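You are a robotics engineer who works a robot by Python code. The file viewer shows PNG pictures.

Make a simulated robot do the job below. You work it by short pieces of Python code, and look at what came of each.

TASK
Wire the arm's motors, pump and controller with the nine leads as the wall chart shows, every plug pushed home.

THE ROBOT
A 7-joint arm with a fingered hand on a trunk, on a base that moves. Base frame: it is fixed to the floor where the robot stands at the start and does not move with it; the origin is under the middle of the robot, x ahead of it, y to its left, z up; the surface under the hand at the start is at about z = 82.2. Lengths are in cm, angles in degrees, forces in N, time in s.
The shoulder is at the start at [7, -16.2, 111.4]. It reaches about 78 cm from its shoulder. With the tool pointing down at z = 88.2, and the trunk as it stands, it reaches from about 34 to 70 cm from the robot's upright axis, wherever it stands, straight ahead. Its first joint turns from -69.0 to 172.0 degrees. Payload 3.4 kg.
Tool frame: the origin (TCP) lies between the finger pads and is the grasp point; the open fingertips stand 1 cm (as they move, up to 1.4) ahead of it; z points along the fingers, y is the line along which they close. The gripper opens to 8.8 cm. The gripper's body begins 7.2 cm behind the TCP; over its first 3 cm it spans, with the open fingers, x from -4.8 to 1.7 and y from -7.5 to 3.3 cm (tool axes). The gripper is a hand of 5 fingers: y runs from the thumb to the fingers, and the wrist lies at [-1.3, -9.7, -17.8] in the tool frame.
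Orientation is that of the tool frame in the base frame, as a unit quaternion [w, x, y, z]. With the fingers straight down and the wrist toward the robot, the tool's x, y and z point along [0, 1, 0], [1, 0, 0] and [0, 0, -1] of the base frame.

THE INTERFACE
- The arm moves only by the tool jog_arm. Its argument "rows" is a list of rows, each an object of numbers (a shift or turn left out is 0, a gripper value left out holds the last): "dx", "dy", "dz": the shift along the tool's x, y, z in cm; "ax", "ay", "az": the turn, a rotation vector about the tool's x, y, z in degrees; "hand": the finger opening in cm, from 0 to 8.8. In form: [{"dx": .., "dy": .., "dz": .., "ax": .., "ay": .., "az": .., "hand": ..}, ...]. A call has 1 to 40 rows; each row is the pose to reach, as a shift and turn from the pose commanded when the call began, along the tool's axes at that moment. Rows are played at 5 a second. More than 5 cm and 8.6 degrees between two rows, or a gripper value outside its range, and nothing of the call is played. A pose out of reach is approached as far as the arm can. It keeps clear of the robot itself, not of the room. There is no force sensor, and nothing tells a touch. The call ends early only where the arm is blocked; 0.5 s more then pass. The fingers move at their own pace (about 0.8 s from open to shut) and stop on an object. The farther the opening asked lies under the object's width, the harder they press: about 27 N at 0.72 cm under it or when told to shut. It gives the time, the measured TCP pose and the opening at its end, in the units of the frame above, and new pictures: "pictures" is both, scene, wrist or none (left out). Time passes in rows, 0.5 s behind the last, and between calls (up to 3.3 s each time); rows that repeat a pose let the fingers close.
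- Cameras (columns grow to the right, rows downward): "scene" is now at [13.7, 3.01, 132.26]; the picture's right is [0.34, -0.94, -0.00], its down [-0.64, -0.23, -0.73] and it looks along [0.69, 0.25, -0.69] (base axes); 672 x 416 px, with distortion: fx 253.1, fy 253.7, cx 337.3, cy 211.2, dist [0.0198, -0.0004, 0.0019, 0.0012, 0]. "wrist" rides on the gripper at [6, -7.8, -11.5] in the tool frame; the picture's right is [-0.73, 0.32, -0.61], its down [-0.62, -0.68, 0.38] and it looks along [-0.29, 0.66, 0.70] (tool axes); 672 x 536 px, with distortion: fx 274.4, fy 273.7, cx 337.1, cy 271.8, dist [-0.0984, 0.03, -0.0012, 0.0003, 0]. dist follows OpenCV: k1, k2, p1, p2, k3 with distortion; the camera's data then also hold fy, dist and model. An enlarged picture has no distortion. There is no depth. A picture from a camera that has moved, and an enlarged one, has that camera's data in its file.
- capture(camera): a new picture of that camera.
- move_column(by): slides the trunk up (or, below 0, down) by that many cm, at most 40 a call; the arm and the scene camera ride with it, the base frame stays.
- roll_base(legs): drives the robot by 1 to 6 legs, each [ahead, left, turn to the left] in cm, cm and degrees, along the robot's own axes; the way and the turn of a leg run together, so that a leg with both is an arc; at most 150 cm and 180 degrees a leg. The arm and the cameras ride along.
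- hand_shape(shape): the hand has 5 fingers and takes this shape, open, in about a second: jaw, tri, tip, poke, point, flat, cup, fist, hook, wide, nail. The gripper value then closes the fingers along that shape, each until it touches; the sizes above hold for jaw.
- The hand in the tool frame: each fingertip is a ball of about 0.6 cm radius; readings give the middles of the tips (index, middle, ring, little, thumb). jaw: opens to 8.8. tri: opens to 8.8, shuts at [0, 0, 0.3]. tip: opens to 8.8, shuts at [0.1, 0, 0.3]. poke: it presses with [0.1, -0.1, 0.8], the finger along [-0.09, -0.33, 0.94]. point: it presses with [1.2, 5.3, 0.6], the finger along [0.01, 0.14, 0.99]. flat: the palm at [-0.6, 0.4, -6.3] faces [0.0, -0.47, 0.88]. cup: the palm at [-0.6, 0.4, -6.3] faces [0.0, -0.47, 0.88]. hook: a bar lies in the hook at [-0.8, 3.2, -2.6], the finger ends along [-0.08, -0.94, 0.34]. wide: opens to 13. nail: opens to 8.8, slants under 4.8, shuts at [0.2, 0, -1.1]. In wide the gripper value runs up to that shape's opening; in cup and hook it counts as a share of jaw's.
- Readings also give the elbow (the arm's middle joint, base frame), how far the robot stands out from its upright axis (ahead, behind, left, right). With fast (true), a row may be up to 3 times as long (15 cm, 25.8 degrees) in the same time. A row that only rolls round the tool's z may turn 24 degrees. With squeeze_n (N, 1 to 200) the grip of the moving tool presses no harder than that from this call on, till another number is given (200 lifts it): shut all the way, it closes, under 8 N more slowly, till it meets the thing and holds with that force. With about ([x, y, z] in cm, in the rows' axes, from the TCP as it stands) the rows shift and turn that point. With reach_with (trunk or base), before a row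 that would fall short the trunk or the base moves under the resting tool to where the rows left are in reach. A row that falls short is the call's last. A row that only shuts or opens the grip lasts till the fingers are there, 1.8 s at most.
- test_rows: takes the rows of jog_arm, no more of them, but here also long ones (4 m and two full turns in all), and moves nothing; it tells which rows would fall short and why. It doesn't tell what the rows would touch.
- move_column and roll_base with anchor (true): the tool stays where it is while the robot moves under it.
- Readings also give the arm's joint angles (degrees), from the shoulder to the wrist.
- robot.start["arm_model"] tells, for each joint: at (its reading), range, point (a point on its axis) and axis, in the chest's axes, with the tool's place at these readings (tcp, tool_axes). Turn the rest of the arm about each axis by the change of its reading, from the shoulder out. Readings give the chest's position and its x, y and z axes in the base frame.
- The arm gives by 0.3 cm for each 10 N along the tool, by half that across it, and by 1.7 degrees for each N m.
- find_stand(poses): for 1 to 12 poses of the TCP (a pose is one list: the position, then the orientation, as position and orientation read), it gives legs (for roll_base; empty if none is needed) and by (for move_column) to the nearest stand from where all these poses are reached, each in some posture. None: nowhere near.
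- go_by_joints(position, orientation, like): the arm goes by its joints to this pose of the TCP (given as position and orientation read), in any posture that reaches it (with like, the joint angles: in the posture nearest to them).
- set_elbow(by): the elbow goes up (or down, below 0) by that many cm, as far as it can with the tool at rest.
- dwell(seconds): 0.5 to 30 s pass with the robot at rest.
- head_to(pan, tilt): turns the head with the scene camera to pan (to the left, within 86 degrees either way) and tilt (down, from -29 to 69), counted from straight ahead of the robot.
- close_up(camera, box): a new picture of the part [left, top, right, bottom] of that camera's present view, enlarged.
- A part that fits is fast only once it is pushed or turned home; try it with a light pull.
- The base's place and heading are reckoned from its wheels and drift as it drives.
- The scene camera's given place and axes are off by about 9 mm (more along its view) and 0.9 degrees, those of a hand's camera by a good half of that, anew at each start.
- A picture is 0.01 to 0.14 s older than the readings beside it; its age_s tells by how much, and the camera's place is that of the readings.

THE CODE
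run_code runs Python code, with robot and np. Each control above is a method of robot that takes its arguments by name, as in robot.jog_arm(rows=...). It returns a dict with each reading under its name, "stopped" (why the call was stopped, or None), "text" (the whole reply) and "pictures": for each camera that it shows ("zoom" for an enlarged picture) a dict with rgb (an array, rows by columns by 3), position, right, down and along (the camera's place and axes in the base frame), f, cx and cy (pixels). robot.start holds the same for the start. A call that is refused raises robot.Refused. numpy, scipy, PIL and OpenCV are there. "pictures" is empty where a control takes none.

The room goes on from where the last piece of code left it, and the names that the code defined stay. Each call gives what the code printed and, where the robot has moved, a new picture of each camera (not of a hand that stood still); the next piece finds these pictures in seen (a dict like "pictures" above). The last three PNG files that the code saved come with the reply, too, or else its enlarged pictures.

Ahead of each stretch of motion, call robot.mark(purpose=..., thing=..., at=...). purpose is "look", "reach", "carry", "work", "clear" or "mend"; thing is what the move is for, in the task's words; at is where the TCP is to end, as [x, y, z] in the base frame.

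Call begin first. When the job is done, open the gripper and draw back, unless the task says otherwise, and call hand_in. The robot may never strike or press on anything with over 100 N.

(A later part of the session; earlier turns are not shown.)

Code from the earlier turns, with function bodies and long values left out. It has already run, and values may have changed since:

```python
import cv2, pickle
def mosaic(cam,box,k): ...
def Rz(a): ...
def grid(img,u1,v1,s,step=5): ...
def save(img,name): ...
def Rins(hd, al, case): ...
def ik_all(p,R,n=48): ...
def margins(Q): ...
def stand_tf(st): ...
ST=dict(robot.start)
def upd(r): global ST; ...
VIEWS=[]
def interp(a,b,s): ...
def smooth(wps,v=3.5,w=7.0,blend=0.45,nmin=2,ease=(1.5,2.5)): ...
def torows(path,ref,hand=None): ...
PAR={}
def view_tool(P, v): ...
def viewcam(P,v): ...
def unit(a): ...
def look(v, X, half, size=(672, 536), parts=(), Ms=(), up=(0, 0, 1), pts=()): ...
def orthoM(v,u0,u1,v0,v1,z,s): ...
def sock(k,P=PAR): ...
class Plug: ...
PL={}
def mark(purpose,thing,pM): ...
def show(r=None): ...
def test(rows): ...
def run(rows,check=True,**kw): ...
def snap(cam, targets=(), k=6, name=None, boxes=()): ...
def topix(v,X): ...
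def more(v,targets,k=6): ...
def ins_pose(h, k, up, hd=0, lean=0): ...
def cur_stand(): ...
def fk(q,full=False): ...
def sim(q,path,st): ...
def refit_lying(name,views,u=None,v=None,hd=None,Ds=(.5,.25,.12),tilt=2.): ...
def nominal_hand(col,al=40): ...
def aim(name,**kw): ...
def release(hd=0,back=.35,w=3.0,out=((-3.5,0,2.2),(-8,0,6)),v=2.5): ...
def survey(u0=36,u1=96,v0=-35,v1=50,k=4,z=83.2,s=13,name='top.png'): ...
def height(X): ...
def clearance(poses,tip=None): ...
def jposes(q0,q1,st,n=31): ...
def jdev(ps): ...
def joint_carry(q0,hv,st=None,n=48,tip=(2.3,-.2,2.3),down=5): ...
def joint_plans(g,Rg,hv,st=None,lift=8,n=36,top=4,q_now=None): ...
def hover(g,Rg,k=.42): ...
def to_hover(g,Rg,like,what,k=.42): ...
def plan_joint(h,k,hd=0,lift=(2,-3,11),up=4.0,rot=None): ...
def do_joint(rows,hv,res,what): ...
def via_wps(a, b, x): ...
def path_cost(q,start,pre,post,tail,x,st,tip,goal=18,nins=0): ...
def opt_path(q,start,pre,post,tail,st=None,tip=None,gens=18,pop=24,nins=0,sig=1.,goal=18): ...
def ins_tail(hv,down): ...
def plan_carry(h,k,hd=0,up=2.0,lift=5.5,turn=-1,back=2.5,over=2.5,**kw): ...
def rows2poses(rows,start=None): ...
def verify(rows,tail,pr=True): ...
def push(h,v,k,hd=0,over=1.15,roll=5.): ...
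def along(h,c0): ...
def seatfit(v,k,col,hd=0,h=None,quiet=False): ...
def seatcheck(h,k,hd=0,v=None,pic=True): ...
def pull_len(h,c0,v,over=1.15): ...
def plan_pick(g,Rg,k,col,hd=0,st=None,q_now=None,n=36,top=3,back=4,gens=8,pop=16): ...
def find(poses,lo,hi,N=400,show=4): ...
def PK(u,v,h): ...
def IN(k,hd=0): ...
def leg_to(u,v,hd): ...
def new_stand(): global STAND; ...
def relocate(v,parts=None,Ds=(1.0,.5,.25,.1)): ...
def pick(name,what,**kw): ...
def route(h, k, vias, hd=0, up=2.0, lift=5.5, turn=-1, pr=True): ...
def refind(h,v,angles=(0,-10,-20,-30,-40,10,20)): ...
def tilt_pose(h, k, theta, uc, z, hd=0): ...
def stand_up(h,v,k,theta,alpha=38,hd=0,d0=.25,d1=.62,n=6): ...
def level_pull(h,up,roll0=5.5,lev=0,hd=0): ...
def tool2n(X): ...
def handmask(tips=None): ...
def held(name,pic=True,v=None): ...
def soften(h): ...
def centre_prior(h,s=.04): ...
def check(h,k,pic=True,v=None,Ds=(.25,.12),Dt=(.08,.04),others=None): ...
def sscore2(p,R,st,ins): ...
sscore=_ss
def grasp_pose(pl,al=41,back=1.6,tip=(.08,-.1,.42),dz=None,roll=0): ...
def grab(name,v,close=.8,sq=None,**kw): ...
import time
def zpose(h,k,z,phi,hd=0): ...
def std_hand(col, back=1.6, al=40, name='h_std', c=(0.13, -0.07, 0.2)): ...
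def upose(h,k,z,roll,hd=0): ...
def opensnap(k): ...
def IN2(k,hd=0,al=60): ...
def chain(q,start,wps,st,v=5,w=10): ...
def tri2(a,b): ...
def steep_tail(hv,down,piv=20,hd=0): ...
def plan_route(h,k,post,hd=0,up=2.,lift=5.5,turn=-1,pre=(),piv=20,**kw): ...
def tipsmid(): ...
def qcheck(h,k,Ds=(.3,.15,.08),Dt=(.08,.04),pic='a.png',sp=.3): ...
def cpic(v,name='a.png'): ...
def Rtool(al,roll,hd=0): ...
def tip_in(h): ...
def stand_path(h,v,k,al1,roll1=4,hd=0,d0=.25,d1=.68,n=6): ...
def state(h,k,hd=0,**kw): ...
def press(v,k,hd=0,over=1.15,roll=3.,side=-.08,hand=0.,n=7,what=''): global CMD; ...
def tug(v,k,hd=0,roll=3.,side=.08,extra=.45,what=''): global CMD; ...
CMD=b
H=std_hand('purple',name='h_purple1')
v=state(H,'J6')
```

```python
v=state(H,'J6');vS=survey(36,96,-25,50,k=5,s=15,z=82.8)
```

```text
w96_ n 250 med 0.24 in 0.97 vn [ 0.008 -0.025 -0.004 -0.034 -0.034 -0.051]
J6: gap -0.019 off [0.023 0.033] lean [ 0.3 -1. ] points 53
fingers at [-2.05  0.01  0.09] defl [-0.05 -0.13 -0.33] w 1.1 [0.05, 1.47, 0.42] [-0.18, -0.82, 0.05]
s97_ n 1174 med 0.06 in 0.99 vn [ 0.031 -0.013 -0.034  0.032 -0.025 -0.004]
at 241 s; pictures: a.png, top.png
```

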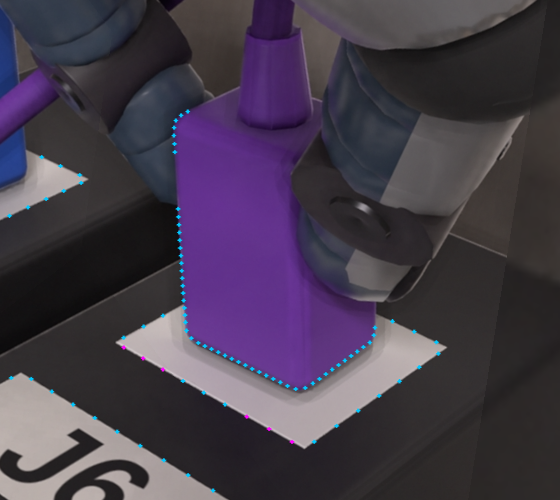

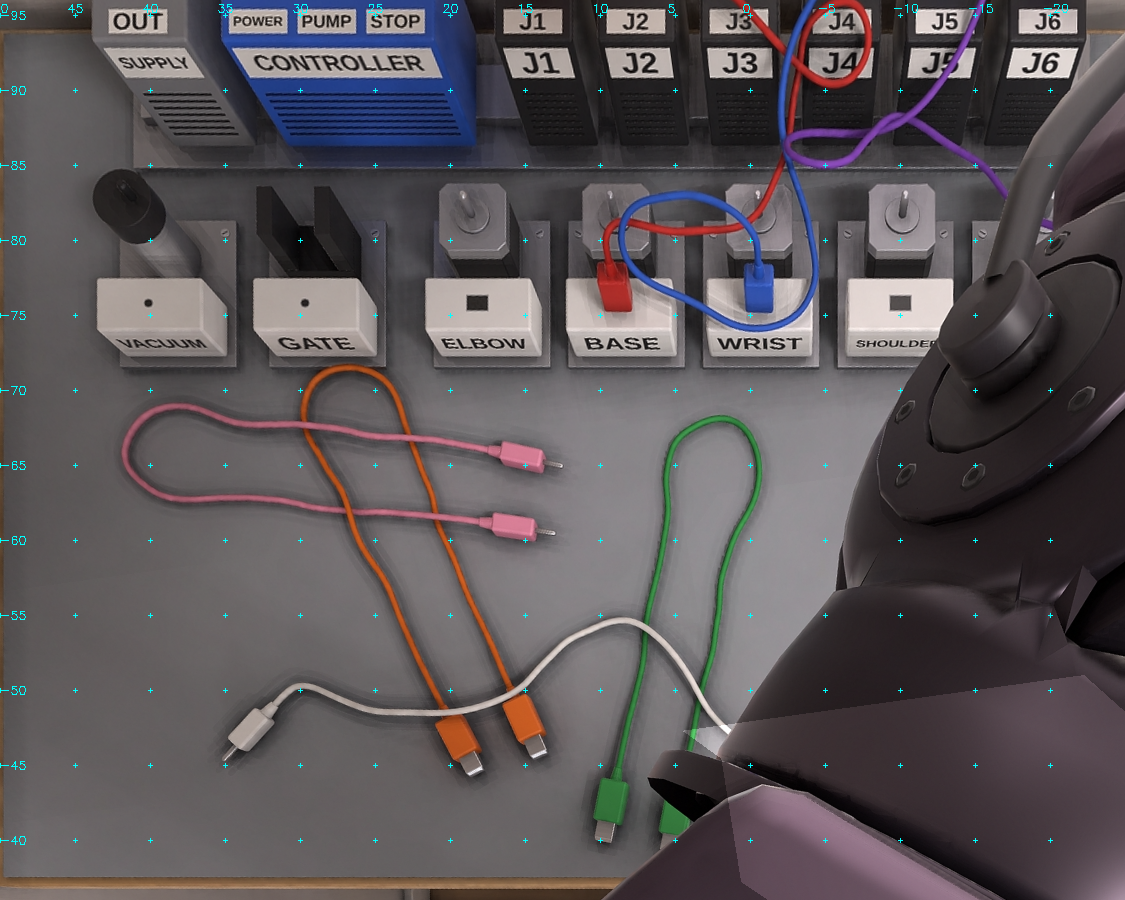

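```python
more(vS,[[62,26.7,82.6],[61.5,21,82.6],[67.7,29.7,82.6],[66.8,22.6,82.6]],k=10)
save(grid(orthoM(vS,58,73,17,33,82.6,56),73,33,56),'a.png')
ws=[w for w in VIEWS if w['name'] in('w73_','w75_','w76_','w56_')]
print([(w['name'],w['cam'],len(w['pics'])) for w in VIEWS[-45:]])
```

```text
[('s53_', 'scene', 2), ('w54_', 'wrist', 1), ('s55_', 'scene', 6), ('w56_', 'wrist', 2), ('s57_', 'scene', 17), ('w58_', 'wrist', 3), ('w59_', 'wrist', 2), ('w60_', 'wrist', 8), ('w61_', 'wrist', 8), ('w62_', 'wrist', 8), ('w63_', 'wrist', 7), ('w64_', 'wrist', 7), ('w65_', 'wrist', 6), ('w66_', 'wrist', 6), ('w67_', 'wrist', 7), ('w68_', 'wrist', 7), ('w69_', 'wrist', 7), ('w70_', 'wrist', 7), ('w71_', 'wrist', 9), ('s72_', 'scene', 13), ('w73_', 'wrist', 5), ('s74_', 'scene', 3), ('w75_', 'wrist', 2), ('w76_', 'wrist', 2), ('w77_', 'wrist', 3), ('s78_', 'scene', 2), ('w79_', 'wrist', 3), ('s80_', 'scene', 7), ('w81_', 'wrist', 4), ('w82_', 'wrist', 2), ('w83_', 'wrist', 2), ('w84_', 'wrist', 2), ('w85_', 'wrist', 6), ('w86_', 'wrist', 6), ('w87_', 'wrist', 3), ('w88_', 'wrist', 3), ('w89_', 'wrist', 3), ('w90_', 'wrist', 3), ('w91_', 'wrist', 5), ('w92_', 'wrist', 5), ('w93_', 'wrist', 5), ('w94_', 'wrist', 5), ('w95_', 'wrist', 5), ('w96_', 'wrist', 5), ('s97_', 'scene', 17)]
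at 241 s; pictures: a.png
```

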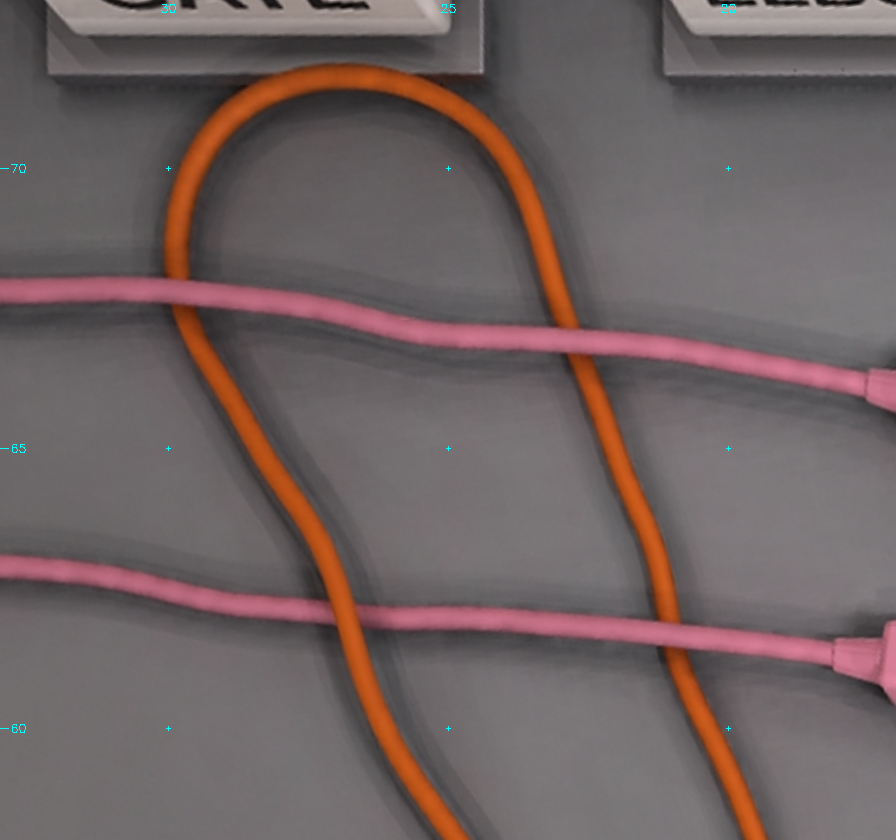

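```python
for n,(u,w,h) in dict(white1=(46.3,34.2,138),pink1=(65.2,13.7,-100),pink2=(60.7,14.3,-97),orange1=(45.6,18.8,-153),orange2=(46.8,14.5,-156)).items():
    refit_lying(n,[vS],u,w,h)
def IN2(k,hd=0,al=68): return (sock(k)+[0,0,1.],Rins(hd,al,'A'),1)
groups=dict(pk1=[PK(65.6,15.3,-102)],pk2=[PK(60.9,16,-98)],w1=[PK(47.5,33,138)],w2=[PK(52,-2,-110)],o1=[PK(47,19.5,-152)],o2=[PK(48,15,-156)],
  GATE=[IN('GATE'),IN2('GATE')],STOP=[IN('STOP'),IN2('STOP')],VAC=[IN('VACUUM'),IN2('VACUUM')],PUMP=[IN('PUMP'),IN2('PUMP')],SH=[IN('SHOULDER'),IN2('SHOULDER')],J2=[IN('J2'),IN2('J2')])
print(' '*22,list(groups))
for u,w,h in ((22,-7.2,59.4),(24,14,92),(24,11,97),(24,21,81),(24,8,85),(24,12,75),(24,4,100),(24,5,75)):
    for z in (126,132,138):
        print('%-22s'%str((u,w,h,z)),[int(min(sscore(p,R,(u,w,h,z),i) for p,R,i in G)) for G in groups.values()])
```

```text
white1 at [46.341 34.212 82.805] heading 137.3 pitch 0.0 roll -0.0 n 47 med 0.05 in 1.00
pink1 at [65.225 13.796 82.805] heading -102.5 pitch 0.3 roll 0.4 n 82 med 0.05 in 0.99
pink2 at [60.671 14.33  82.806] heading -98.5 pitch -0.1 roll 0.1 n 81 med 0.04 in 0.99
orange1 at [45.575 18.762 82.899] heading -152.3 pitch -0.0 roll -0.7 n 94 med 0.13 in 0.94
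orange2 at [46.776 14.481 82.899] heading -155.6 pitch 0.2 roll -1.3 n 94 med 0.21 in 0.97
                       ['pk1', 'pk2', 'w1', 'w2', 'o1', 'o2', 'GATE', 'STOP', 'VAC', 'PUMP', 'SH', 'J2']
(22, -7.2, 59.4, 126)  [-52, -15, 20, 10, 31, 31, 22, 40, 29, 32, 10, 33]
(22, -7.2, 59.4, 132)  [-55, -53, 24, 13, 34, 36, 29, 29, 18, 17, 19, 34]
(22, -7.2, 59.4, 138)  [-58, -56, 31, 15, 30, 35, 35, 3, -51, -51, 27, 32]
(24, 14, 92, 126)      [4, 0, 10, 5, -2, 5, 7, 10, 11, 11, -1, 3]
(24, 14, 92, 132)      [12, 19, 17, 23, 22, 23, 13, 16, 21, 17, -50, 9]
(24, 14, 92, 138)      [7, 19, 23, 33, 35, 28, 16, 25, 28, 28, -53, -51]
(24, 11, 97, 126)      [3, 0, 10, 6, -2, 6, 7, 10, 11, 11, -1, 3]
(24, 11, 97, 132)      [12, 18, 16, 23, 22, 22, 13, 16, 21, 18, 3, 9]
(24, 11, 97, 138)      [4, 18, 23, 32, 33, 27, 17, 24, 28, 27, -52, -51]
(24, 21, 81, 126)      [5, -1, 11, 5, -4, 2, 7, 12, 12, 11, -3, 3]
(24, 21, 81, 132)      [11, 17, 17, 23, 22, 23, 13, 16, 21, 20, -52, 6]
(24, 21, 81, 138)      [12, 19, 25, 33, 36, 31, 16, 26, 28, 27, -55, -52]
(24, 8, 85, 126)       [3, 6, 16, -4, 13, 3, 12, 14, 20, 17, 2, 10]
(24, 8, 85, 132)       [6, 11, 28, 21, 33, 24, 21, 22, 27, 23, 7, 13]
(24, 8, 85, 138)       [1, 12, 36, 35, 45, 40, 28, 30, 36, 33, 13, 22]
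(24, 12, 75, 126)      [5, 8, 15, -1, 20, 10, 15, 16, 19, 17, 1, 12]
(24, 12, 75, 132)      [5, 9, 29, 21, 37, 29, 24, 24, 27, 25, 7, 16]
(24, 12, 75, 138)      [4, 12, 39, 32, 44, 43, 32, 33, 36, 32, 13, 25]
(24, 4, 100, 126)      [6, 5, 14, 1, 3, -1, 9, 12, 15, 14, 2, 6]
(24, 4, 100, 132)      [7, 14, 22, 23, 24, 21, 18, 20, 25, 21, 6, 12]
(24, 4, 100, 138)      [-50, 12, 29, 33, 37, 31, 22, 28, 35, 29, 11, 8]
(24, 5, 75, 126)       [0, 4, 18, 8, 31, 23, 21, 17, 17, 21, 5, 13]
(24, 5, 75, 132)       [2, 6, 28, 27, 41, 38, 29, 28, 25, 32, 10, 20]
(24, 5, 75, 138)       [-50, 6, 37, 29, 43, 44, 37, 35, 34, 38, 16, 29]
at 241 s; pictures: none, as the robot has not moved
```

```python
def bestq(p,R,st,n=48):
    Rs,o=stand_tf(st);Q,E=ik_all(Rs.T@(p-o),Rs.T@R,n)
    if len(Q)==0: return -99,None
    Ew=E@Rs.T+o;m=np.minimum.reduce([margins(Q),3*(Ew[:,2]-100),3*(44-Ew[:,1]),(Q[:,3]-20)]);i=m.argmax();return int(m[i]),Q[i].round().astype(int).tolist()
for st in ((24,12,80,136),(24,12,80,132),(24,16,82,136),(24,10,85,134)):
    for al in (41,34,28):
        g,Rg=grasp_pose(PL['pink1'],al=al,dz=.15);print(st,al,bestq(g,Rg,st),bestq(hover(g,Rg,.35),Rg,st)[0])
print([ (j['range']) for j in robot.start['arm_model']['joints']] if 'joints' in robot.start['arm_model'] else robot.start['arm_model'])
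```

```text
(24, 12, 80, 136) 41 (7, [38, 54, -133, 42, -13, 73, 51]) 5
(24, 12, 80, 136) 34 (16, [38, 61, -125, 52, -19, 65, 49]) 12
(24, 12, 80, 136) 28 (21, [32, 67, -113, 59, -26, 60, 49]) 18
(24, 12, 80, 132) 41 (11, [46, 65, -130, 59, -25, 69, 59]) 5
(24, 12, 80, 132) 34 (17, [41, 71, -118, 66, -32, 63, 58]) 13
(24, 12, 80, 132) 28 (23, [42, 75, -119, 71, -30, 57, 53]) 16
(24, 16, 82, 136) 41 (11, [33, 58, -132, 46, -11, 69, 46]) 9
(24, 16, 82, 136) 34 (19, [30, 65, -122, 54, -16, 62, 44]) 15
(24, 16, 82, 136) 28 (24, [31, 68, -123, 60, -13, 56, 38]) 21
(24, 10, 85, 134) 41 (9, [41, 60, -136, 49, -10, 71, 51]) 6
(24, 10, 85, 134) 34 (17, [40, 67, -127, 58, -16, 63, 49]) 12
(24, 10, 85, 134) 28 (22, [32, 72, -113, 64, -22, 58, 48]) 19
{'at': [149.58, 11.99, -99.14, 104.47, -69.47, 80.78, -90.87], 'range': [[-66.0, 170.0], [-23.0, 147.0], [-147.0, 147.0], [2.0, 144.0], [-164.0, 164.0], [-81.0, 81.0], [-172.0, 172.0]], 'point': [[6.96, -9.43, 0.01], [6.96, -16.08, 0.02], [11.55, -18.0, 7.84], [22.94, -19.73, 26.36], [25.39, -11.37, 27.77], [27.34, 6.15, 25.68], [30.65, 6.15, 21.29]], 'axis': [[0.0, -1.0, 0.0008], [0.8626, -0.0004, -0.506], [0.4949, -0.2072, 0.8439], [-0.8349, 0.1558, 0.5279], [0.1096, 0.9869, -0.1181], [-0.798, 0.0165, -0.6024], [0.6025, -0.0001, -0.7981]], 'slides': [False, False, False, False, False, False, False], 'tcp': [37.04, 7.42, 7.9], 'tool_axes': [[0.0011, 1.0, 0.0007], [1.0, -0.0011, 0.0009], [0.0009, 0.0007, -1.0]]}
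at 241 s; pictures: none, as the robot has not moved
```

```python
VW={w['name']:w for w in VIEWS}
def tipview(w,wr,half=2.6,size=(560,480)):
    t_,R_=view_tool(PAR,wr);P=[t_+R_@wr['tips'][i] for i in (0,4)];im=look(w,(P[0]+P[1])/2,half,size,pts=P)
    o,Rc_=viewcam(PAR,w);c=(P[0]+P[1])/2;z=unit(c-o);x=unit(np.cross(z,[0,0,1]));y=np.cross(z,x);f=size[0]/2/half*np.linalg.norm(c-o)
    for p in P:
        d=p-o;cv2.circle(im,(int(d@x/(d@z)*f+size[0]/2),int(d@y/(d@z)*f+size[1]/2)),int(.6/(d@z)*f),(0,255,0),1,cv2.LINE_AA)
    return im
save(np.hstack([tipview(VW['w73_'],VW['w73_'],3.2),tipview(VW['s74_'],VW['w73_'],3.2)]),'a.png')
save(np.hstack([tipview(VW['w75_'],VW['w75_']),tipview(VW['w94_'],VW['w94_'])]),'b.png')
print(VW['w73_']['tips'][[0,4]],viewcam(PAR,VW['s74_'])[0],viewcam(PAR,VW['w73_'])[0])
```

```text
[[-0.03  1.7   0.42]
 [ 0.01 -1.67  0.21]] [ 32.628  -2.739 157.948] [56.233 -3.743 99.796]
at 241 s; pictures: a.png, b.png
```

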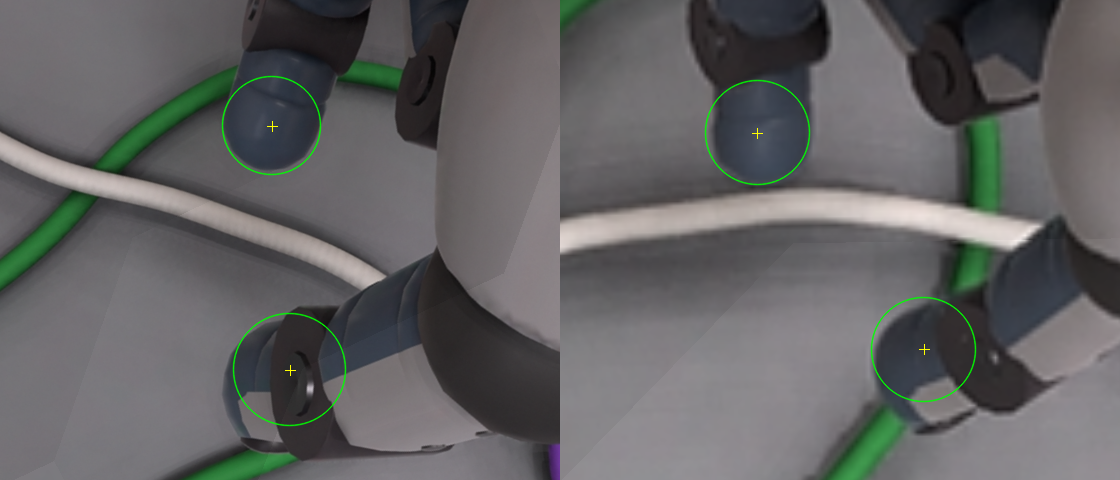

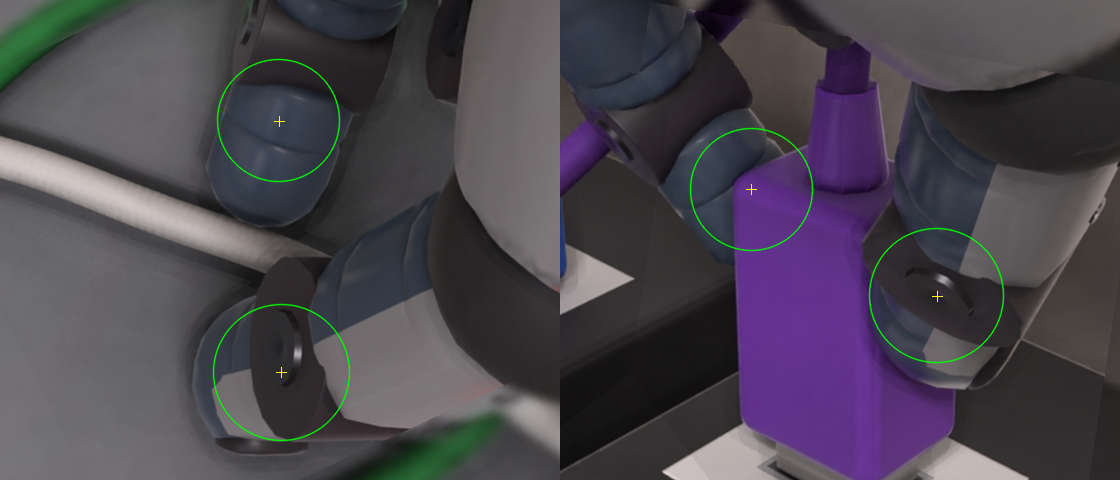

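```python
for n in ('w47_','w48_','w50_','w51_'):
    w=VW[n];t_,R_=view_tool(PAR,w);print(n,t_.round(2),w['tips'][[0,4]].tolist(),[(t_+R_@w['tips'][i]).round(2)[2] for i in (0,4)])
def hv_(w,half=2.8): t_,R_=view_tool(PAR,w);return look(w,t_+R_@np.array([.6,0,.9]),half,(560,480),up=R_@np.array([-.75,0,-.66]),pts=[t_+R_@w['tips'][i] for i in (0,4)])
save(np.hstack([hv_(VW['w48_']),hv_(VW['w50_'])]),'a.png');save(np.hstack([hv_(VW['w59_']),hv_(VW['w60_'])]),'b.png')
```

```text
w47_ [ 43.42 -13.02  89.02] [[-0.05, 2.16, 0.31], [0.01, -2.19, 0.19]] [np.float64(88.76), np.float64(88.88)]
w48_ [42.33 -9.8  83.3 ] [[-0.06, 1.64, 0.29], [0.08, -0.09, 0.07]] [np.float64(83.05), np.float64(83.3)]
w50_ [89.21 24.09 96.02] [[-0.06, 1.64, 0.29], [-0.06, -0.25, 0.14]] [np.float64(95.93), np.float64(95.97)]
w51_ [89.35 23.58 94.81] [[0.5, -1.31, -1.15], [-0.52, 1.28, -0.68]] [np.float64(95.15), np.float64(95.7)]
at 241 s; pictures: a.png, b.png
```

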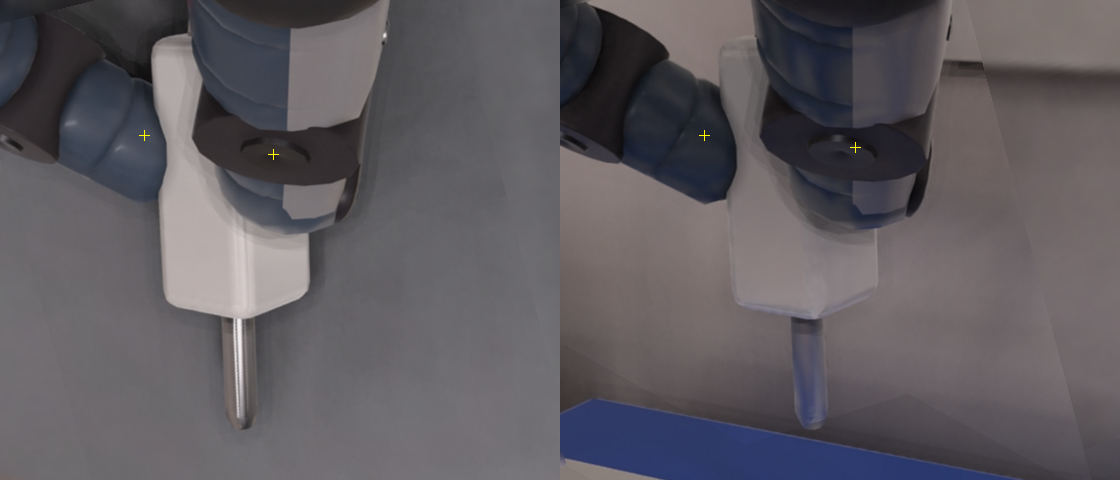

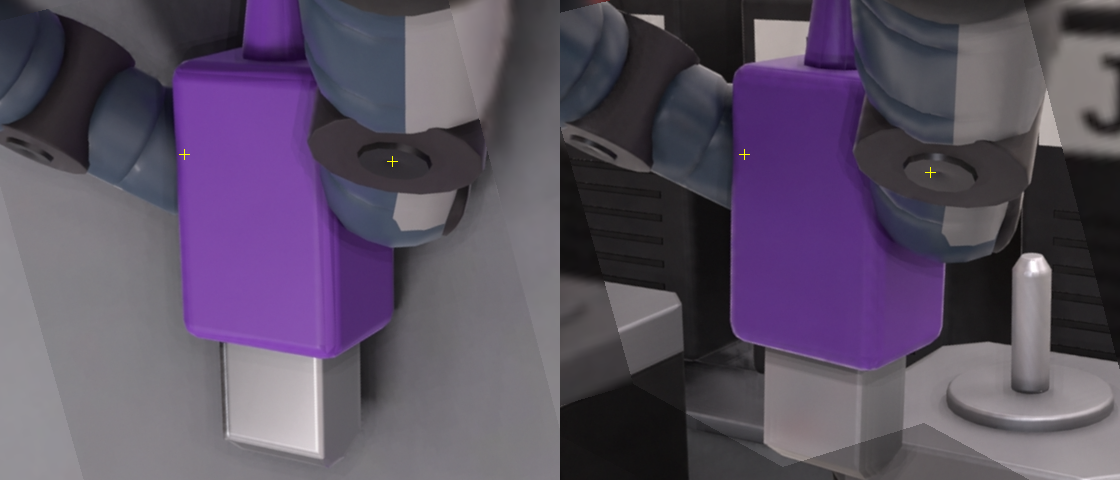

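```python
def letgo(what,out=((-1.6,0,3),(-5.5,0,7)),hd=0,back=.3,w=2.9,R1=None,v=2.8,dry=False):
    t,R=CMD;t1=t-[0,0,back];Z=Rz(np.radians(hd));n=len(out)
    wps=[(t1+Z@np.array(o,float),R if R1 is None or i==0 else interp((t,R),(t,R1),i/(n-1))[1]) for i,o in enumerate(out)]
    mv=smooth([(t1,R)]+wps,v=v,w=7);ps=[(t1,R),(t1,R)]+mv;rows=torows(ps,CMD,[None,w]+[None]*len(mv))
    Q,E,er=sim(ST['joint angles'],ps,cur_stand());print('margin',margins(Q).min().round(),Q[-1].round(),test(rows))
    if not dry: mark('clear',what,ps[-1][0]);run(rows)
letgo('purple plug in J6',out=((-1.6,0,3),(-6,0,8),(-16,0,9)),R1=Rtool(75,5),dry=True)
letgo('purple plug in J6',out=((-1.6,0,3),(-6,0,8),(-14,0,9)),R1=Rtool(88,5),dry=True)
print(leg_to(24,13,80))
```

```text
margin 24.0 [  41.  123. -108.  108.   33.   31.   17.] every row is in reach
margin 26.0 [ 30. 116. -99.  93.  20.  44.  42.] every row is in reach
[20.14756651727965, 4.73706348235459, 20.59577550004613]
at 241 s; pictures: scene, wrist
```

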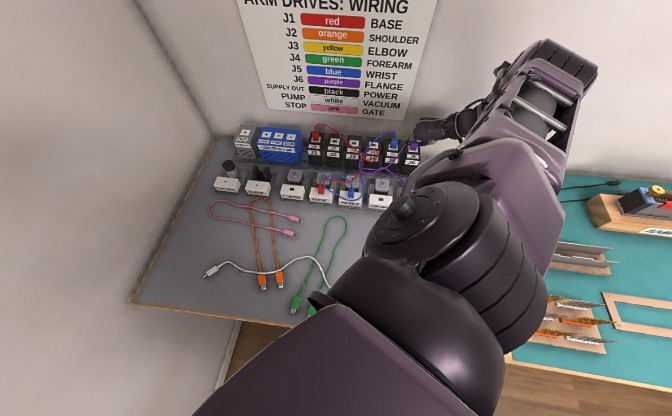

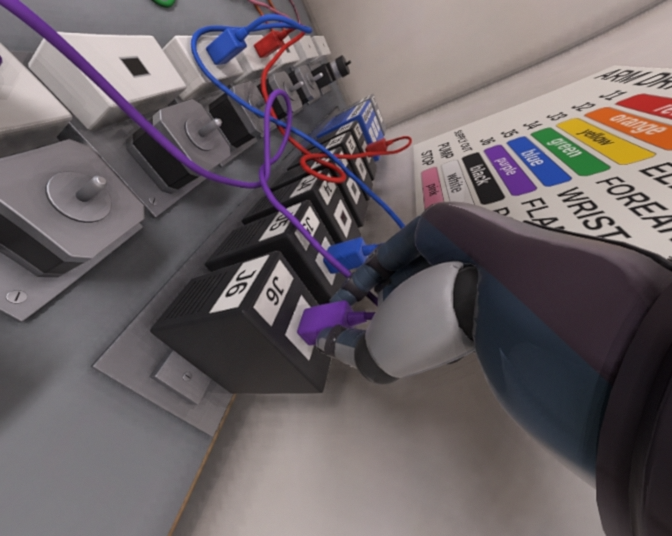

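```python
gp,Rgp=grasp_pose(PL['pink1'],al=33,dz=.06);stL=(24,13.5,80,135.5)
qL=np.array([30,116,-99,93,20,44,42.]);Rs,o=stand_tf(stL);p,R=fk(qL);s0=(Rs@p+o,Rs@R);print(s0[0])
hp=hover(gp,Rgp,.35)
(c,m,cl,Q,wps),x=opt_path(qL,s0,[],[(hp,Rgp)],[(gp,Rgp)],stL,None,gens=8,pop=16);print(round(m),round(cl,1),Q[-1].round(),x.round(1),[p.round(0).tolist() for p,R in wps])
Hn=nominal_hand('pink',36)
for hd in (0,20,40):
    hvn=ins_pose(Hn,'GATE',2.,hd);Z=Rz(np.radians(hd))
    (c,mm,cl,Q2,wps),x=opt_path(Q[-1],(gp,Rgp),[(gp+[0,0,5.5],Rgp)],[(hvn[0]+Z@[-3,0,2],hvn[1]),hvn],steep_tail(hvn,4.4,30,hd),stL,(2.3,-.2,2.3),8,16,3)
    print(hd,'carry',round(mm),round(cl,1),Q2[-7].round(),Q2[-4].round(),[p.round(0).tolist() for p,R in wps])
```

```text
[ 78.039  22.204 106.139]
14 3.8 [  33.   65. -116.   56.  -25.   63.   51.] [ 0.9  0.5 -0.   0.1 -1.   0.  -1.1 -1.  -1.7 -1.  -0.3 -0.5 -0.7 -0.4] [[80.0, 23.0, 100.0], [66.0, 7.0, 88.0], [68.0, 15.0, 88.0]]
0 carry -1 4.0 [  1.  75. -83. 107. -42. -80.  81.] [ -0.  80. -82.  96. -58. -51. 122.] [[66.0, 16.0, 89.0], [69.0, 18.0, 91.0], [60.0, 28.0, 91.0], [71.0, 28.0, 93.0], [74.0, 28.0, 91.0]]
20 carry 5 4.0 [  20.   78. -112.  101.  119.   75.  -89.] [  24.   80. -113.   87.   97.   50.  -43.] [[66.0, 16.0, 89.0], [75.0, 21.0, 95.0], [74.0, 31.0, 85.0], [71.0, 27.0, 93.0], [74.0, 28.0, 91.0]]
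40 carry 12 3.9 [   9.   81. -103.   90.   94.   68.  -79.] [  17.   79. -105.   75.   66.   50.  -29.] [[66.0, 16.0, 89.0], [69.0, 27.0, 93.0], [74.0, 28.0, 87.0], [71.0, 26.0, 93.0], [74.0, 28.0, 91.0]]
at 241 s; pictures: none, as the robot has not moved
```

```python
def job_eval(pl,k,st,al,hd,n=16,piv=None,dz=.06):
    g,Rg=grasp_pose(pl,al=al,dz=dz);Rs,o=stand_tf(st);Q,E=ik_all(Rs.T@(g-o),Rs.T@Rg,n)
    if len(Q)==0: return -99,None,None
    hv=ins_pose(std_hand(pl.col,1.7,al,'h_nom'),k,2.,hd);Z=Rz(np.radians(hd));tail=steep_tail(hv,4.4,(65-al) if piv is None else piv,hd)[:3]
    m0=np.minimum(np.minimum(margins(Q),Q[:,3]-20),3*(E[:,2]+st[3]-100));best=(-99,None,None);a=(g+[0,0,5.5],Rg);b=(hv[0]+Z@[-3,0,2],hv[1])
    for i in np.argsort(-m0)[:12]:
        if m0[i]<max(8,best[0]): break
        Qs,m,ix,ps=chain(Q[i],(g,Rg),[a,b,hv]+tail,st,8,16);mm=min(m.min(),m0[i],Qs[:,3].min()-20)
        if mm>best[0]: best=(mm,Q[i],Qs[ix[2]])
    return best
t0=time.time();out=[]
for st in ((24,13.5,80,136),(24,13.5,80,139),(24,8,80,136),(24,18,70,138),(24,12,65,136),(24,21,81,139),(24,6,95,135)):
    for al in (28,34):
        for k,hd in (('GATE',15),('GATE',35),('STOP',0),('STOP',30)):
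            r=job_eval(PL['pink1'],k,st,al,hd);out.append((r[0],st,al,k,hd,r))
print(time.time()-t0)
for k in ('GATE','STOP'):
  for o in sorted([o for o in out if o[3]==k],key=lambda o:-o[0])[:7]: print(round(o[0]),*o[1:5],o[5][1].round(),o[5][2].round())
```

```text
3.274291753768921
8 (24, 13.5, 80, 139) 28 GATE 35 [ 14.  61. -87.  47. -38.  66.  49.] [-10.  71. -78.  82.  95.  68. -83.]
8 (24, 13.5, 80, 136) 28 GATE 35 [-10.  63. -42.  59. -64.  73.  62.] [-18.  77. -71.  90.  95.  67. -86.]
8 (24, 13.5, 80, 139) 34 GATE 35 [ 17.  56. -90.  38. -39.  73.  52.] [ -6.  75. -84.  85.  96.  64. -79.]
7 (24, 13.5, 80, 136) 34 GATE 35 [ 16.  64. -86.  53. -43.  69.  58.] [  25.   79. -121.   92.  102.   71.  -80.]
7 (24, 18, 70, 138) 34 GATE 35 [  37.   55. -123.   47.  -27.   66.   49.] [  33.   74. -128.   88.   97.   67.  -80.]
5 (24, 18, 70, 138) 28 GATE 35 [ 21.  62. -88.  54. -49.  66.  54.] [  2.  73. -88.  85.  89.  64. -84.]
3 (24, 21, 81, 139) 34 GATE 35 [  3.  59. -83.  41. -36.  69.  44.] [-25.  72. -74.  79.  91.  73. -74.]
10 (24, 6, 95, 135) 34 STOP 0 [  5.  67. -81.  47. -27.  71.  53.] [  25.   91. -128.   86.  137.   69.  -54.]
10 (24, 12, 65, 136) 28 STOP 30 [ 35.  57. -94.  56. -56.  71.  65.] [  41.   81. -117.   68.   78.   56.  -54.]
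8 (24, 13.5, 80, 139) 28 STOP 0 [ -1.  58. -53.  47. -60.  73.  56.] [-19.  82. -69.  80. 126.  65. -71.]
8 (24, 13.5, 80, 139) 34 STOP 0 [ 17.  56. -90.  38. -39.  73.  52.] [  25.   84. -120.   80.  128.   65.  -61.]
7 (24, 13.5, 80, 136) 28 STOP 0 [-10.  63. -42.  59. -64.  73.  62.] [  4.  88. -96.  87. 129.  69. -70.]
3 (24, 21, 81, 139) 34 STOP 0 [  3.  59. -83.  41. -36.  69.  44.] [-15.  82. -91.  74. 123.  72. -51.]
2 (24, 6, 95, 135) 28 STOP 0 [ -2.  71. -74.  55. -26.  64.  49.] [  10.   88. -114.   86.  141.   75.  -59.]
at 241 s; pictures: none, as the robot has not moved
```

```python
def job_eval(pl,k,st,al,hd,n=16,piv=None,dz=.06,rise=0,back=3):
    g,Rg=grasp_pose(pl,al=al,dz=dz);Rs,o=stand_tf(st);Q,E=ik_all(Rs.T@(g-o),Rs.T@Rg,n)
    if len(Q)==0: return -99,None,None,None
    hv=ins_pose(std_hand(pl.col,1.7,al,'h_nom'),k,2.,hd);Z=Rz(np.radians(hd));tail=steep_tail(hv,4.4,(65-al) if piv is None else piv,hd)[:3];st2=tuple(st[:3])+(st[3]+rise,)
    m0=np.minimum(np.minimum(margins(Q),Q[:,3]-20),3*(E[:,2]+st[3]-100));best=(-99,None,None,None);a=(g+[0,0,max(5.5,rise)],Rg);b=(hv[0]+Z@[-back,0,2],hv[1])
    for i in np.argsort(-m0)[:12]:
        if m0[i]<max(8,best[0]): break
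        Qs,m,ix,ps=chain(Q[i],(g+[0,0,rise],Rg),[a,b,hv]+tail,st2,8,16);mm=min(m.min(),m0[i],Qs[:,3].min()-20)
        if mm>best[0]: best=(mm,Q[i],Qs[ix[2]],m.round())
    return best
t0=time.time();out=[]
for st in ((24,13.5,80,136),(24,13.5,80,133),(24,8,80,135),(24,18,70,136),(24,12,65,135),(24,21,81,137),(24,6,95,135),(24,5,70,133),(24,0,75,132)):
    for al in (28,34):
      for rise in (6,9):
        for k,hd in (('GATE',0),('GATE',20),('GATE',40)):
            r=job_eval(PL['pink1'],k,st,al,hd,rise=min(rise,145-st[3]));out.append((r[0],st,al,rise,k,hd,r))
print(time.time()-t0)
for o in sorted(out,key=lambda o:-o[0])[:12]: print(round(o[0]),*o[1:6],o[6][1].round(),o[6][2].round(),o[6][3])
```

```text
6.260698318481445
18 (24, 18, 70, 136) 28 9 GATE 40 [  44.   63. -128.   61.  -27.   57.   47.] [ -7.  58. -72.  58.  69.  60. -69.] [19. 19. 25. 35. 21. 25. 33. 19. 21. 18. 30. 39. 38. 24.]
17 (24, 18, 70, 136) 34 9 GATE 40 [  42.   59. -126.   56.  -30.   64.   52.] [ -8.  61. -68.  62.  66.  53. -65.] [17. 17. 25. 33. 27. 18. 38. 26. 28. 25. 38. 33. 24.]
17 (24, 13.5, 80, 136) 28 9 GATE 40 [ 12.  68. -82.  59. -42.  63.  55.] [-30.  48. -26.  57.  44.  49. -61.] [18. 18. 36. 36. 20. 22. 20. 26. 32. 27. 39. 44. 38. 22.]
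17 (24, 13.5, 80, 136) 34 9 GATE 40 [  36.   62. -124.   53.  -19.   64.   48.] [ -8.  62. -78.  62.  82.  61. -67.] [17. 17. 27. 36. 23. 24. 32. 17. 20. 20. 32. 34. 22.]
16 (24, 8, 80, 135) 28 9 GATE 40 [  46.   63. -129.   59.  -18.   60.   49.] [ -3.  60. -75.  63.  84.  58. -75.] [18. 18. 22. 32. 16. 20. 34. 20. 23. 22. 33. 42. 34. 28.]
16 (24, 5, 70, 133) 28 9 GATE 20 [  59.   55. -130.   59.  -30.   65.   61.] [ 22.  58. -94.  80. -61. -58.  78.] [16. 16. 17. 17. 20. 40. 41. 35. 18. 23. 24. 36. 46. 39. 25.]
16 (24, 18, 70, 136) 28 6 GATE 40 [ 20.  66. -86.  61. -52.  65.  58.] [-29.  58. -35.  69.  50.  47. -66.] [16. 16. 34. 41. 18. 21. 25. 27. 34. 31. 41. 44. 35. 37.]
16 (24, 18, 70, 136) 28 9 GATE 20 [ 20.  66. -86.  61. -52.  65.  58.] [-33.  25.   9.  71.   8.  24. -49.] [16. 16. 34. 42. 30. 20. 16. 20. 27. 33. 35. 36. 36. 41. 42.]
15 (24, 12, 65, 135) 28 9 GATE 40 [  54.   55. -128.   60.  -34.   63.   57.] [-14.  49. -32.  65.  30.  34. -56.] [18. 18. 22. 28. 33. 15. 34. 41. 47. 38. 46. 41. 35. 30.]
15 (24, 6, 95, 135) 28 6 GATE 40 [ -2.  71. -74.  55. -26.  64.  49.] [-36.  61. -43.  70.  85.  61. -75.] [17. 17. 36. 28. 21. 21. 20. 15. 20. 21. 29. 36. 37. 31.]
15 (24, 13.5, 80, 136) 28 6 GATE 40 [ 12.  68. -82.  59. -42.  63.  55.] [-32.  58. -37.  69.  64.  52. -71.] [18. 18. 36. 35. 15. 24. 22. 25. 29. 28. 37. 43. 36. 35.]
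15 (24, 6, 95, 135) 28 9 GATE 40 [ -2.  71. -74.  55. -26.  64.  49.] [-34.  52. -33.  59.  70.  55. -68.] [17. 17. 36. 31. 23. 16. 17. 23. 26. 24. 34. 39. 37. 20.]
at 241 s; pictures: none, as the robot has not moved
```

```python
PL['w2e']=Plug('w2e','white',[49,-8,82.8],Rz(np.radians(-110)))
def scan(name,k,sts,zs,als=(41,),hds=(0,),rises=(0,),top=2):
    out=[]
    for s3 in sts:
        o2=[]
        for z in zs:
            for al in als:
                for hd in hds:
                    for rise in rises:
                        if z+rise>145: continue
                        r=job_eval(PL[name],k,tuple(s3)+(z,),al,hd,rise=rise);o2.append((r[0],s3,z,al,hd,rise,r))
        o2.sort(key=lambda o:-o[0]);out+=o2
        for o in o2[:top]:
            if o[0]>-90: print(name,k,round(o[0]),*o[1:6],o[6][1].round(),o[6][2].round())
    return out
sts=[(22,-7.2,59.4),(24,15,75),(24,10,72)]
t0=time.time()
scan('white1','VACUUM',sts,(128,133,138,143),hds=(0,25),top=1);scan('w2e','PUMP',sts,(128,133,138,143),(34,41),hds=(0,25),top=1)
scan('orange1','SHOULDER',sts,(133,138,143),top=1);scan('orange1','J2',sts,(133,138,143),top=1);scan('pink2','STOP',sts,(132,136,140),(34,41),(0,25),(0,6),top=1)
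scan('pink1','GATE',sts,(133,136),(30,34),(25,40),(7,),top=1);print(time.time()-t0)
```

```text
white1 VACUUM 21 (22, -7.2, 59.4) 133 41 0 0 [ 22.  29. -64.  81.  -8. -23. 108.] [  62.   25. -103.   57.    2.  -44.   46.]
white1 VACUUM 31 (24, 15, 75) 143 41 25 0 [ -0.  46. -86.  77. 101.  48.  14.] [ 19.  65. -91.  80. 113.  45. -87.]
white1 VACUUM 25 (24, 10, 72) 143 41 25 0 [  8.  43. -88.  76. 107.  42.   9.] [  34.   59. -102.   76.  120.   40.  -90.]
w2e PUMP 11 (22, -7.2, 59.4) 128 34 0 0 [ 29.  68. -84. 104. 106. -62. -73.] [ 44.  56. -59.  77.   4. -35.   8.]
w2e PUMP 23 (24, 15, 75) 138 41 0 0 [  -1.   61. -108.   71.  -17.   36.   39.] [ 15.  88. -93.  85. 122.  46. -67.]
w2e PUMP 24 (24, 10, 72) 133 41 25 0 [-30.  70. -54.  91. -65.  46.  78.] [  39.   93. -103.   80.   74.   34.  -41.]
orange1 SHOULDER 13 (22, -7.2, 59.4) 138 41 0 0 [ 32.  26. -66.  44. 120. -60. -65.] [-38.  72. -36.  97. -70. -48.  89.]
orange1 SHOULDER -18 (24, 15, 75) 133 41 0 0 [-11.  70. -65.  95. -18.  31.  79.] [-59.  62. -68.  64. 105.  93. -44.]
orange1 SHOULDER -3 (24, 10, 72) 138 41 0 0 [-24.  29.  -0.  79.  89. -73. -64.] [ -49.    6.   66.   68.  124.  -52. -165.]
orange1 J2 23 (22, -7.2, 59.4) 133 41 0 0 [ 44.  37. -91.  64. 138. -47. -60.] [ 52.  80. -98.  88. -33. -24.  70.]
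orange1 J2 6 (24, 15, 75) 138 41 0 0 [ -2.  62. -76.  80. -11.  35.  72.] [-44.  82. -62.  68. 108.  67. -39.]
orange1 J2 15 (24, 10, 72) 138 41 0 0 [  35.   56. -121.   79.   19.   35.   58.] [  28.   87. -126.   77.  112.   61.  -47.]
pink2 STOP 5 (24, 15, 75) 136 34 0 6 [  44.   62. -126.   70.  -34.   54.   60.] [  28.   77. -121.   74.  126.   63.  -61.]
pink2 STOP 11 (24, 10, 72) 132 34 0 6 [ 33.  65. -89.  76. 119. -70. -99.] [  46.   84. -122.   86.  128.   52.  -78.]
pink1 GATE 17 (24, 15, 75) 136 34 40 7 [  40.   60. -126.   54.  -24.   64.   51.] [ -5.  66. -79.  70.  80.  57. -71.]
pink1 GATE 10 (24, 10, 72) 136 30 25 7 [ 31.  59. -93.  54. -50.  71.  63.] [-27.  22.  15.  78. -34.  16. -13.]
12.472964763641357
at 241 s; pictures: none, as the robot has not moved
```

```python
for s3 in ((22,-7.2,59.4),(24,-2,62),(24,3,65),(24,7,68),(24,10,72)):
    for nm in ('pink1','pink2'):
        row=[]
        for al in (0,10,20,27,34):
            g,Rg=grasp_pose(PL[nm],al=al,dz=.06);r=[(bestq(g,Rg,s3+(z,),24)[0],z) for z in (126,130,134,138)];row.append(max(r))
        print(s3,nm,row)
```

```text
(22, -7.2, 59.4) pink1 [(25, 130), (14, 126), (5, 126), (-5, 126), (-99, 138)]
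(22, -7.2, 59.4) pink2 [(30, 130), (18, 130), (12, 126), (3, 126), (-5, 126)]
(24, -2, 62) pink1 [(31, 138), (24, 130), (13, 134), (9, 126), (0, 126)]
(24, -2, 62) pink2 [(33, 138), (28, 134), (17, 138), (14, 130), (7, 126)]
(24, 3, 65) pink1 [(31, 138), (27, 134), (18, 130), (11, 134), (7, 130)]
(24, 3, 65) pink2 [(35, 138), (32, 138), (23, 134), (16, 138), (12, 134)]
(24, 7, 68) pink1 [(34, 138), (30, 138), (22, 134), (16, 130), (10, 134)]
(24, 7, 68) pink2 [(39, 138), (31, 138), (28, 134), (21, 134), (15, 138)]
(24, 10, 72) pink1 [(37, 134), (31, 138), (26, 134), (20, 130), (13, 130)]
(24, 10, 72) pink2 [(42, 138), (34, 138), (32, 138), (26, 134), (19, 134)]
at 241 s; pictures: none, as the robot has not moved
```

```python
t0=time.time()
def bestof(name,k,s3,zs,als=(41,),hds=(0,),rises=(0,)):
    o=scan(name,k,[s3],zs,als,hds,rises,top=0)[0];return (int(o[0]),)+tuple(o[2:6])
for s3 in ((24,2,55),(24,2,65),(24,6,55),(24,6,65),(24,10,50),(24,10,60),(24,14,50),(24,14,60),(24,-2,70)):
    print(s3,'p1',bestof('pink1','GATE',s3,(130,134,138),(22,27),(0,20,40),(0,7)),'o1',bestof('orange1','SHOULDER',s3,(134,138,142)),'p2',bestof('pink2','STOP',s3,(130,134,138),(24,30),(0,25),(0,)),
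          'o2',bestof('orange2','J2',s3,(130,134,138)),'w1',bestof('white1','VACUUM',s3,(132,137,142),(41,),(0,25)),'w2',bestof('w2e','PUMP',s3,(130,135,140),(35,),(0,25)))
print(time.time()-t0)
```

```text
(24, 2, 55) p1 (10, 134, 22, 40, 7) o1 (8, 142, 41, 0, 0) p2 (11, 138, 24, 0, 0) o2 (17, 138, 41, 0, 0) w1 (28, 137, 41, 25, 0) w2 (18, 140, 35, 0, 0)
(24, 2, 65) p1 (13, 134, 22, 40, 7) o1 (1, 142, 41, 0, 0) p2 (9, 134, 24, 0, 0) o2 (14, 130, 41, 0, 0) w1 (29, 137, 41, 25, 0) w2 (10, 135, 35, 0, 0)
(24, 6, 55) p1 (14, 134, 22, 40, 7) o1 (10, 142, 41, 0, 0) p2 (14, 138, 24, 0, 0) o2 (11, 138, 41, 0, 0) w1 (31, 137, 41, 25, 0) w2 (19, 130, 35, 25, 0)
(24, 6, 65) p1 (17, 138, 22, 20, 7) o1 (6, 142, 41, 0, 0) p2 (6, 134, 30, 0, 0) o2 (8, 130, 41, 0, 0) w1 (29, 137, 41, 25, 0) w2 (-4, 140, 35, 25, 0)
(24, 10, 50) p1 (14, 134, 22, 40, 7) o1 (2, 142, 41, 0, 0) p2 (17, 134, 24, 0, 0) o2 (11, 138, 41, 0, 0) w1 (32, 137, 41, 25, 0) w2 (19, 130, 35, 25, 0)
(24, 10, 60) p1 (15, 134, 22, 20, 7) o1 (3, 138, 41, 0, 0) p2 (0, 130, 24, 0, 0) o2 (3, 130, 41, 0, 0) w1 (31, 137, 41, 25, 0) w2 (5, 140, 35, 25, 0)
(24, 14, 50) p1 (17, 134, 22, 40, 7) o1 (5, 138, 41, 0, 0) p2 (11, 130, 30, 0, 0) o2 (10, 138, 41, 0, 0) w1 (31, 137, 41, 25, 0) w2 (20, 135, 35, 25, 0)
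(24, 14, 60) p1 (18, 138, 22, 40, 7) o1 (-3, 138, 41, 0, 0) p2 (9, 138, 24, 25, 0) o2 (-1, 138, 41, 0, 0) w1 (30, 137, 41, 25, 0) w2 (23, 135, 35, 0, 0)
(24, -2, 70) p1 (11, 134, 22, 40, 7) o1 (2, 142, 41, 0, 0) p2 (7, 138, 24, 0, 0) o2 (23, 130, 41, 0, 0) w1 (28, 137, 41, 25, 0) w2 (10, 135, 35, 0, 0)
36.294949531555176
at 241 s; pictures: none, as the robot has not moved
```

```python
letgo('purple plug in J6',out=((-1.6,0,3),(-6,0,8),(-15,0,8)),R1=Rtool(88,5))
gp,Rgp=grasp_pose(PL['pink1'],al=23,dz=.06);mark('reach','pink lead, far plug',hover(gp,Rgp,.35))
upd(robot.move_column(by=2.5));leg=leg_to(23.7,6,55);print(leg)
r=upd(robot.roll_base(legs=[leg]));print(r['stopped'],r['text'][:300]);new_stand();show()
```

```text
margin 26.0 [  32.  116. -101.   95.   21.   43.   39.] every row is in reach
t 244.7 M [ 74.425 -17.641 101.39 ] w 2.92 q [30.1, 115.6, -100.9, 94.8, 23.1, 43.6, 37.9] chest z 131.69 tips [0.01, 2.0, 0.25] [0.02, -2.07, 0.3]
[12.500948996672872, 5.398972903600828, -4.4042244999538696]
None clock: 247.4
position: [75.83, 14.25, 103.84]
orientation: [0.01, -0.11, 0.993, 0.045]
gripper_width: 2.92
shape: tip
fingertips: [[0.01, 2.0, 0.25], [-0.61, -0.24, -3.92], [-2.13, -0.63, -4.61], [-3.01, -0.73, -5.22], [0.02, -2.07, 0.3]]
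joint angles: [31.5, 116.2, -101.1, 95.3, 21.3, 42.9, 39.4]
e
t 247.4 M [ 76.006  -7.587 103.84 ] w 2.92 q [31.5, 116.2, -101.1, 95.3, 21.3, 42.9, 39.4] chest z 133.96 tips [0.01, 2.0, 0.25] [0.02, -2.07, 0.3]
at 247 s; pictures: scene, wrist
```

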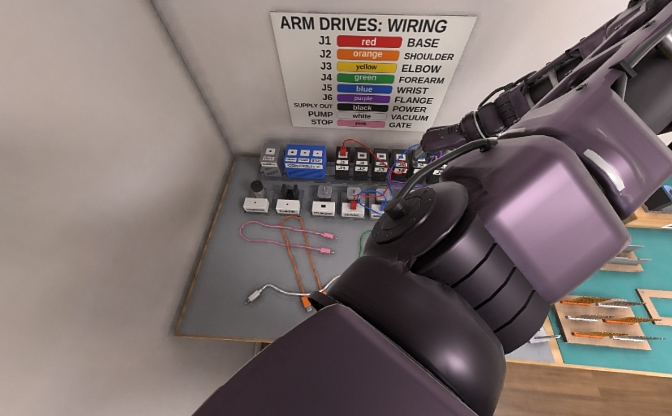

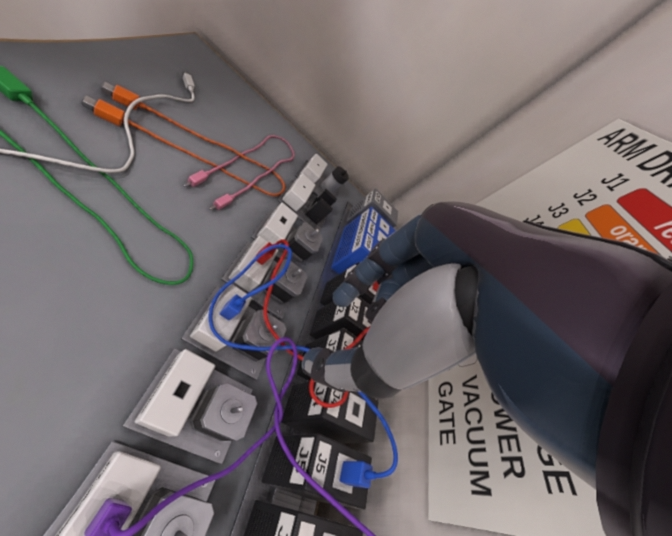

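```python
v=snap('scene');c=topix(v,[[u,w,83] for u in (36,101) for w in (-25,50)])
v['pics']+=mosaic('scene',[max(0,c[:,0].min()),max(0,c[:,1].min()-15),min(672,c[:,0].max()),min(416,c[:,1].max())],5);Ms=relocate(v);print(cur_stand());vS=v
save(grid(orthoM(v,36,96,-25,50,82.8,15),96,50,15),'top.png')
```

```text
s98_ n 1045 med 0.07 in 0.98 vn [ 0.    -0.001 -0.022  0.039 -0.003  0.001]
stand [-0.631  0.611  0.98 ]
(np.float64(24.256117504107355), np.float64(6.300795095354185), np.float64(55.420127017076865), np.float64(133.96))
at 247 s; pictures: top.png
```

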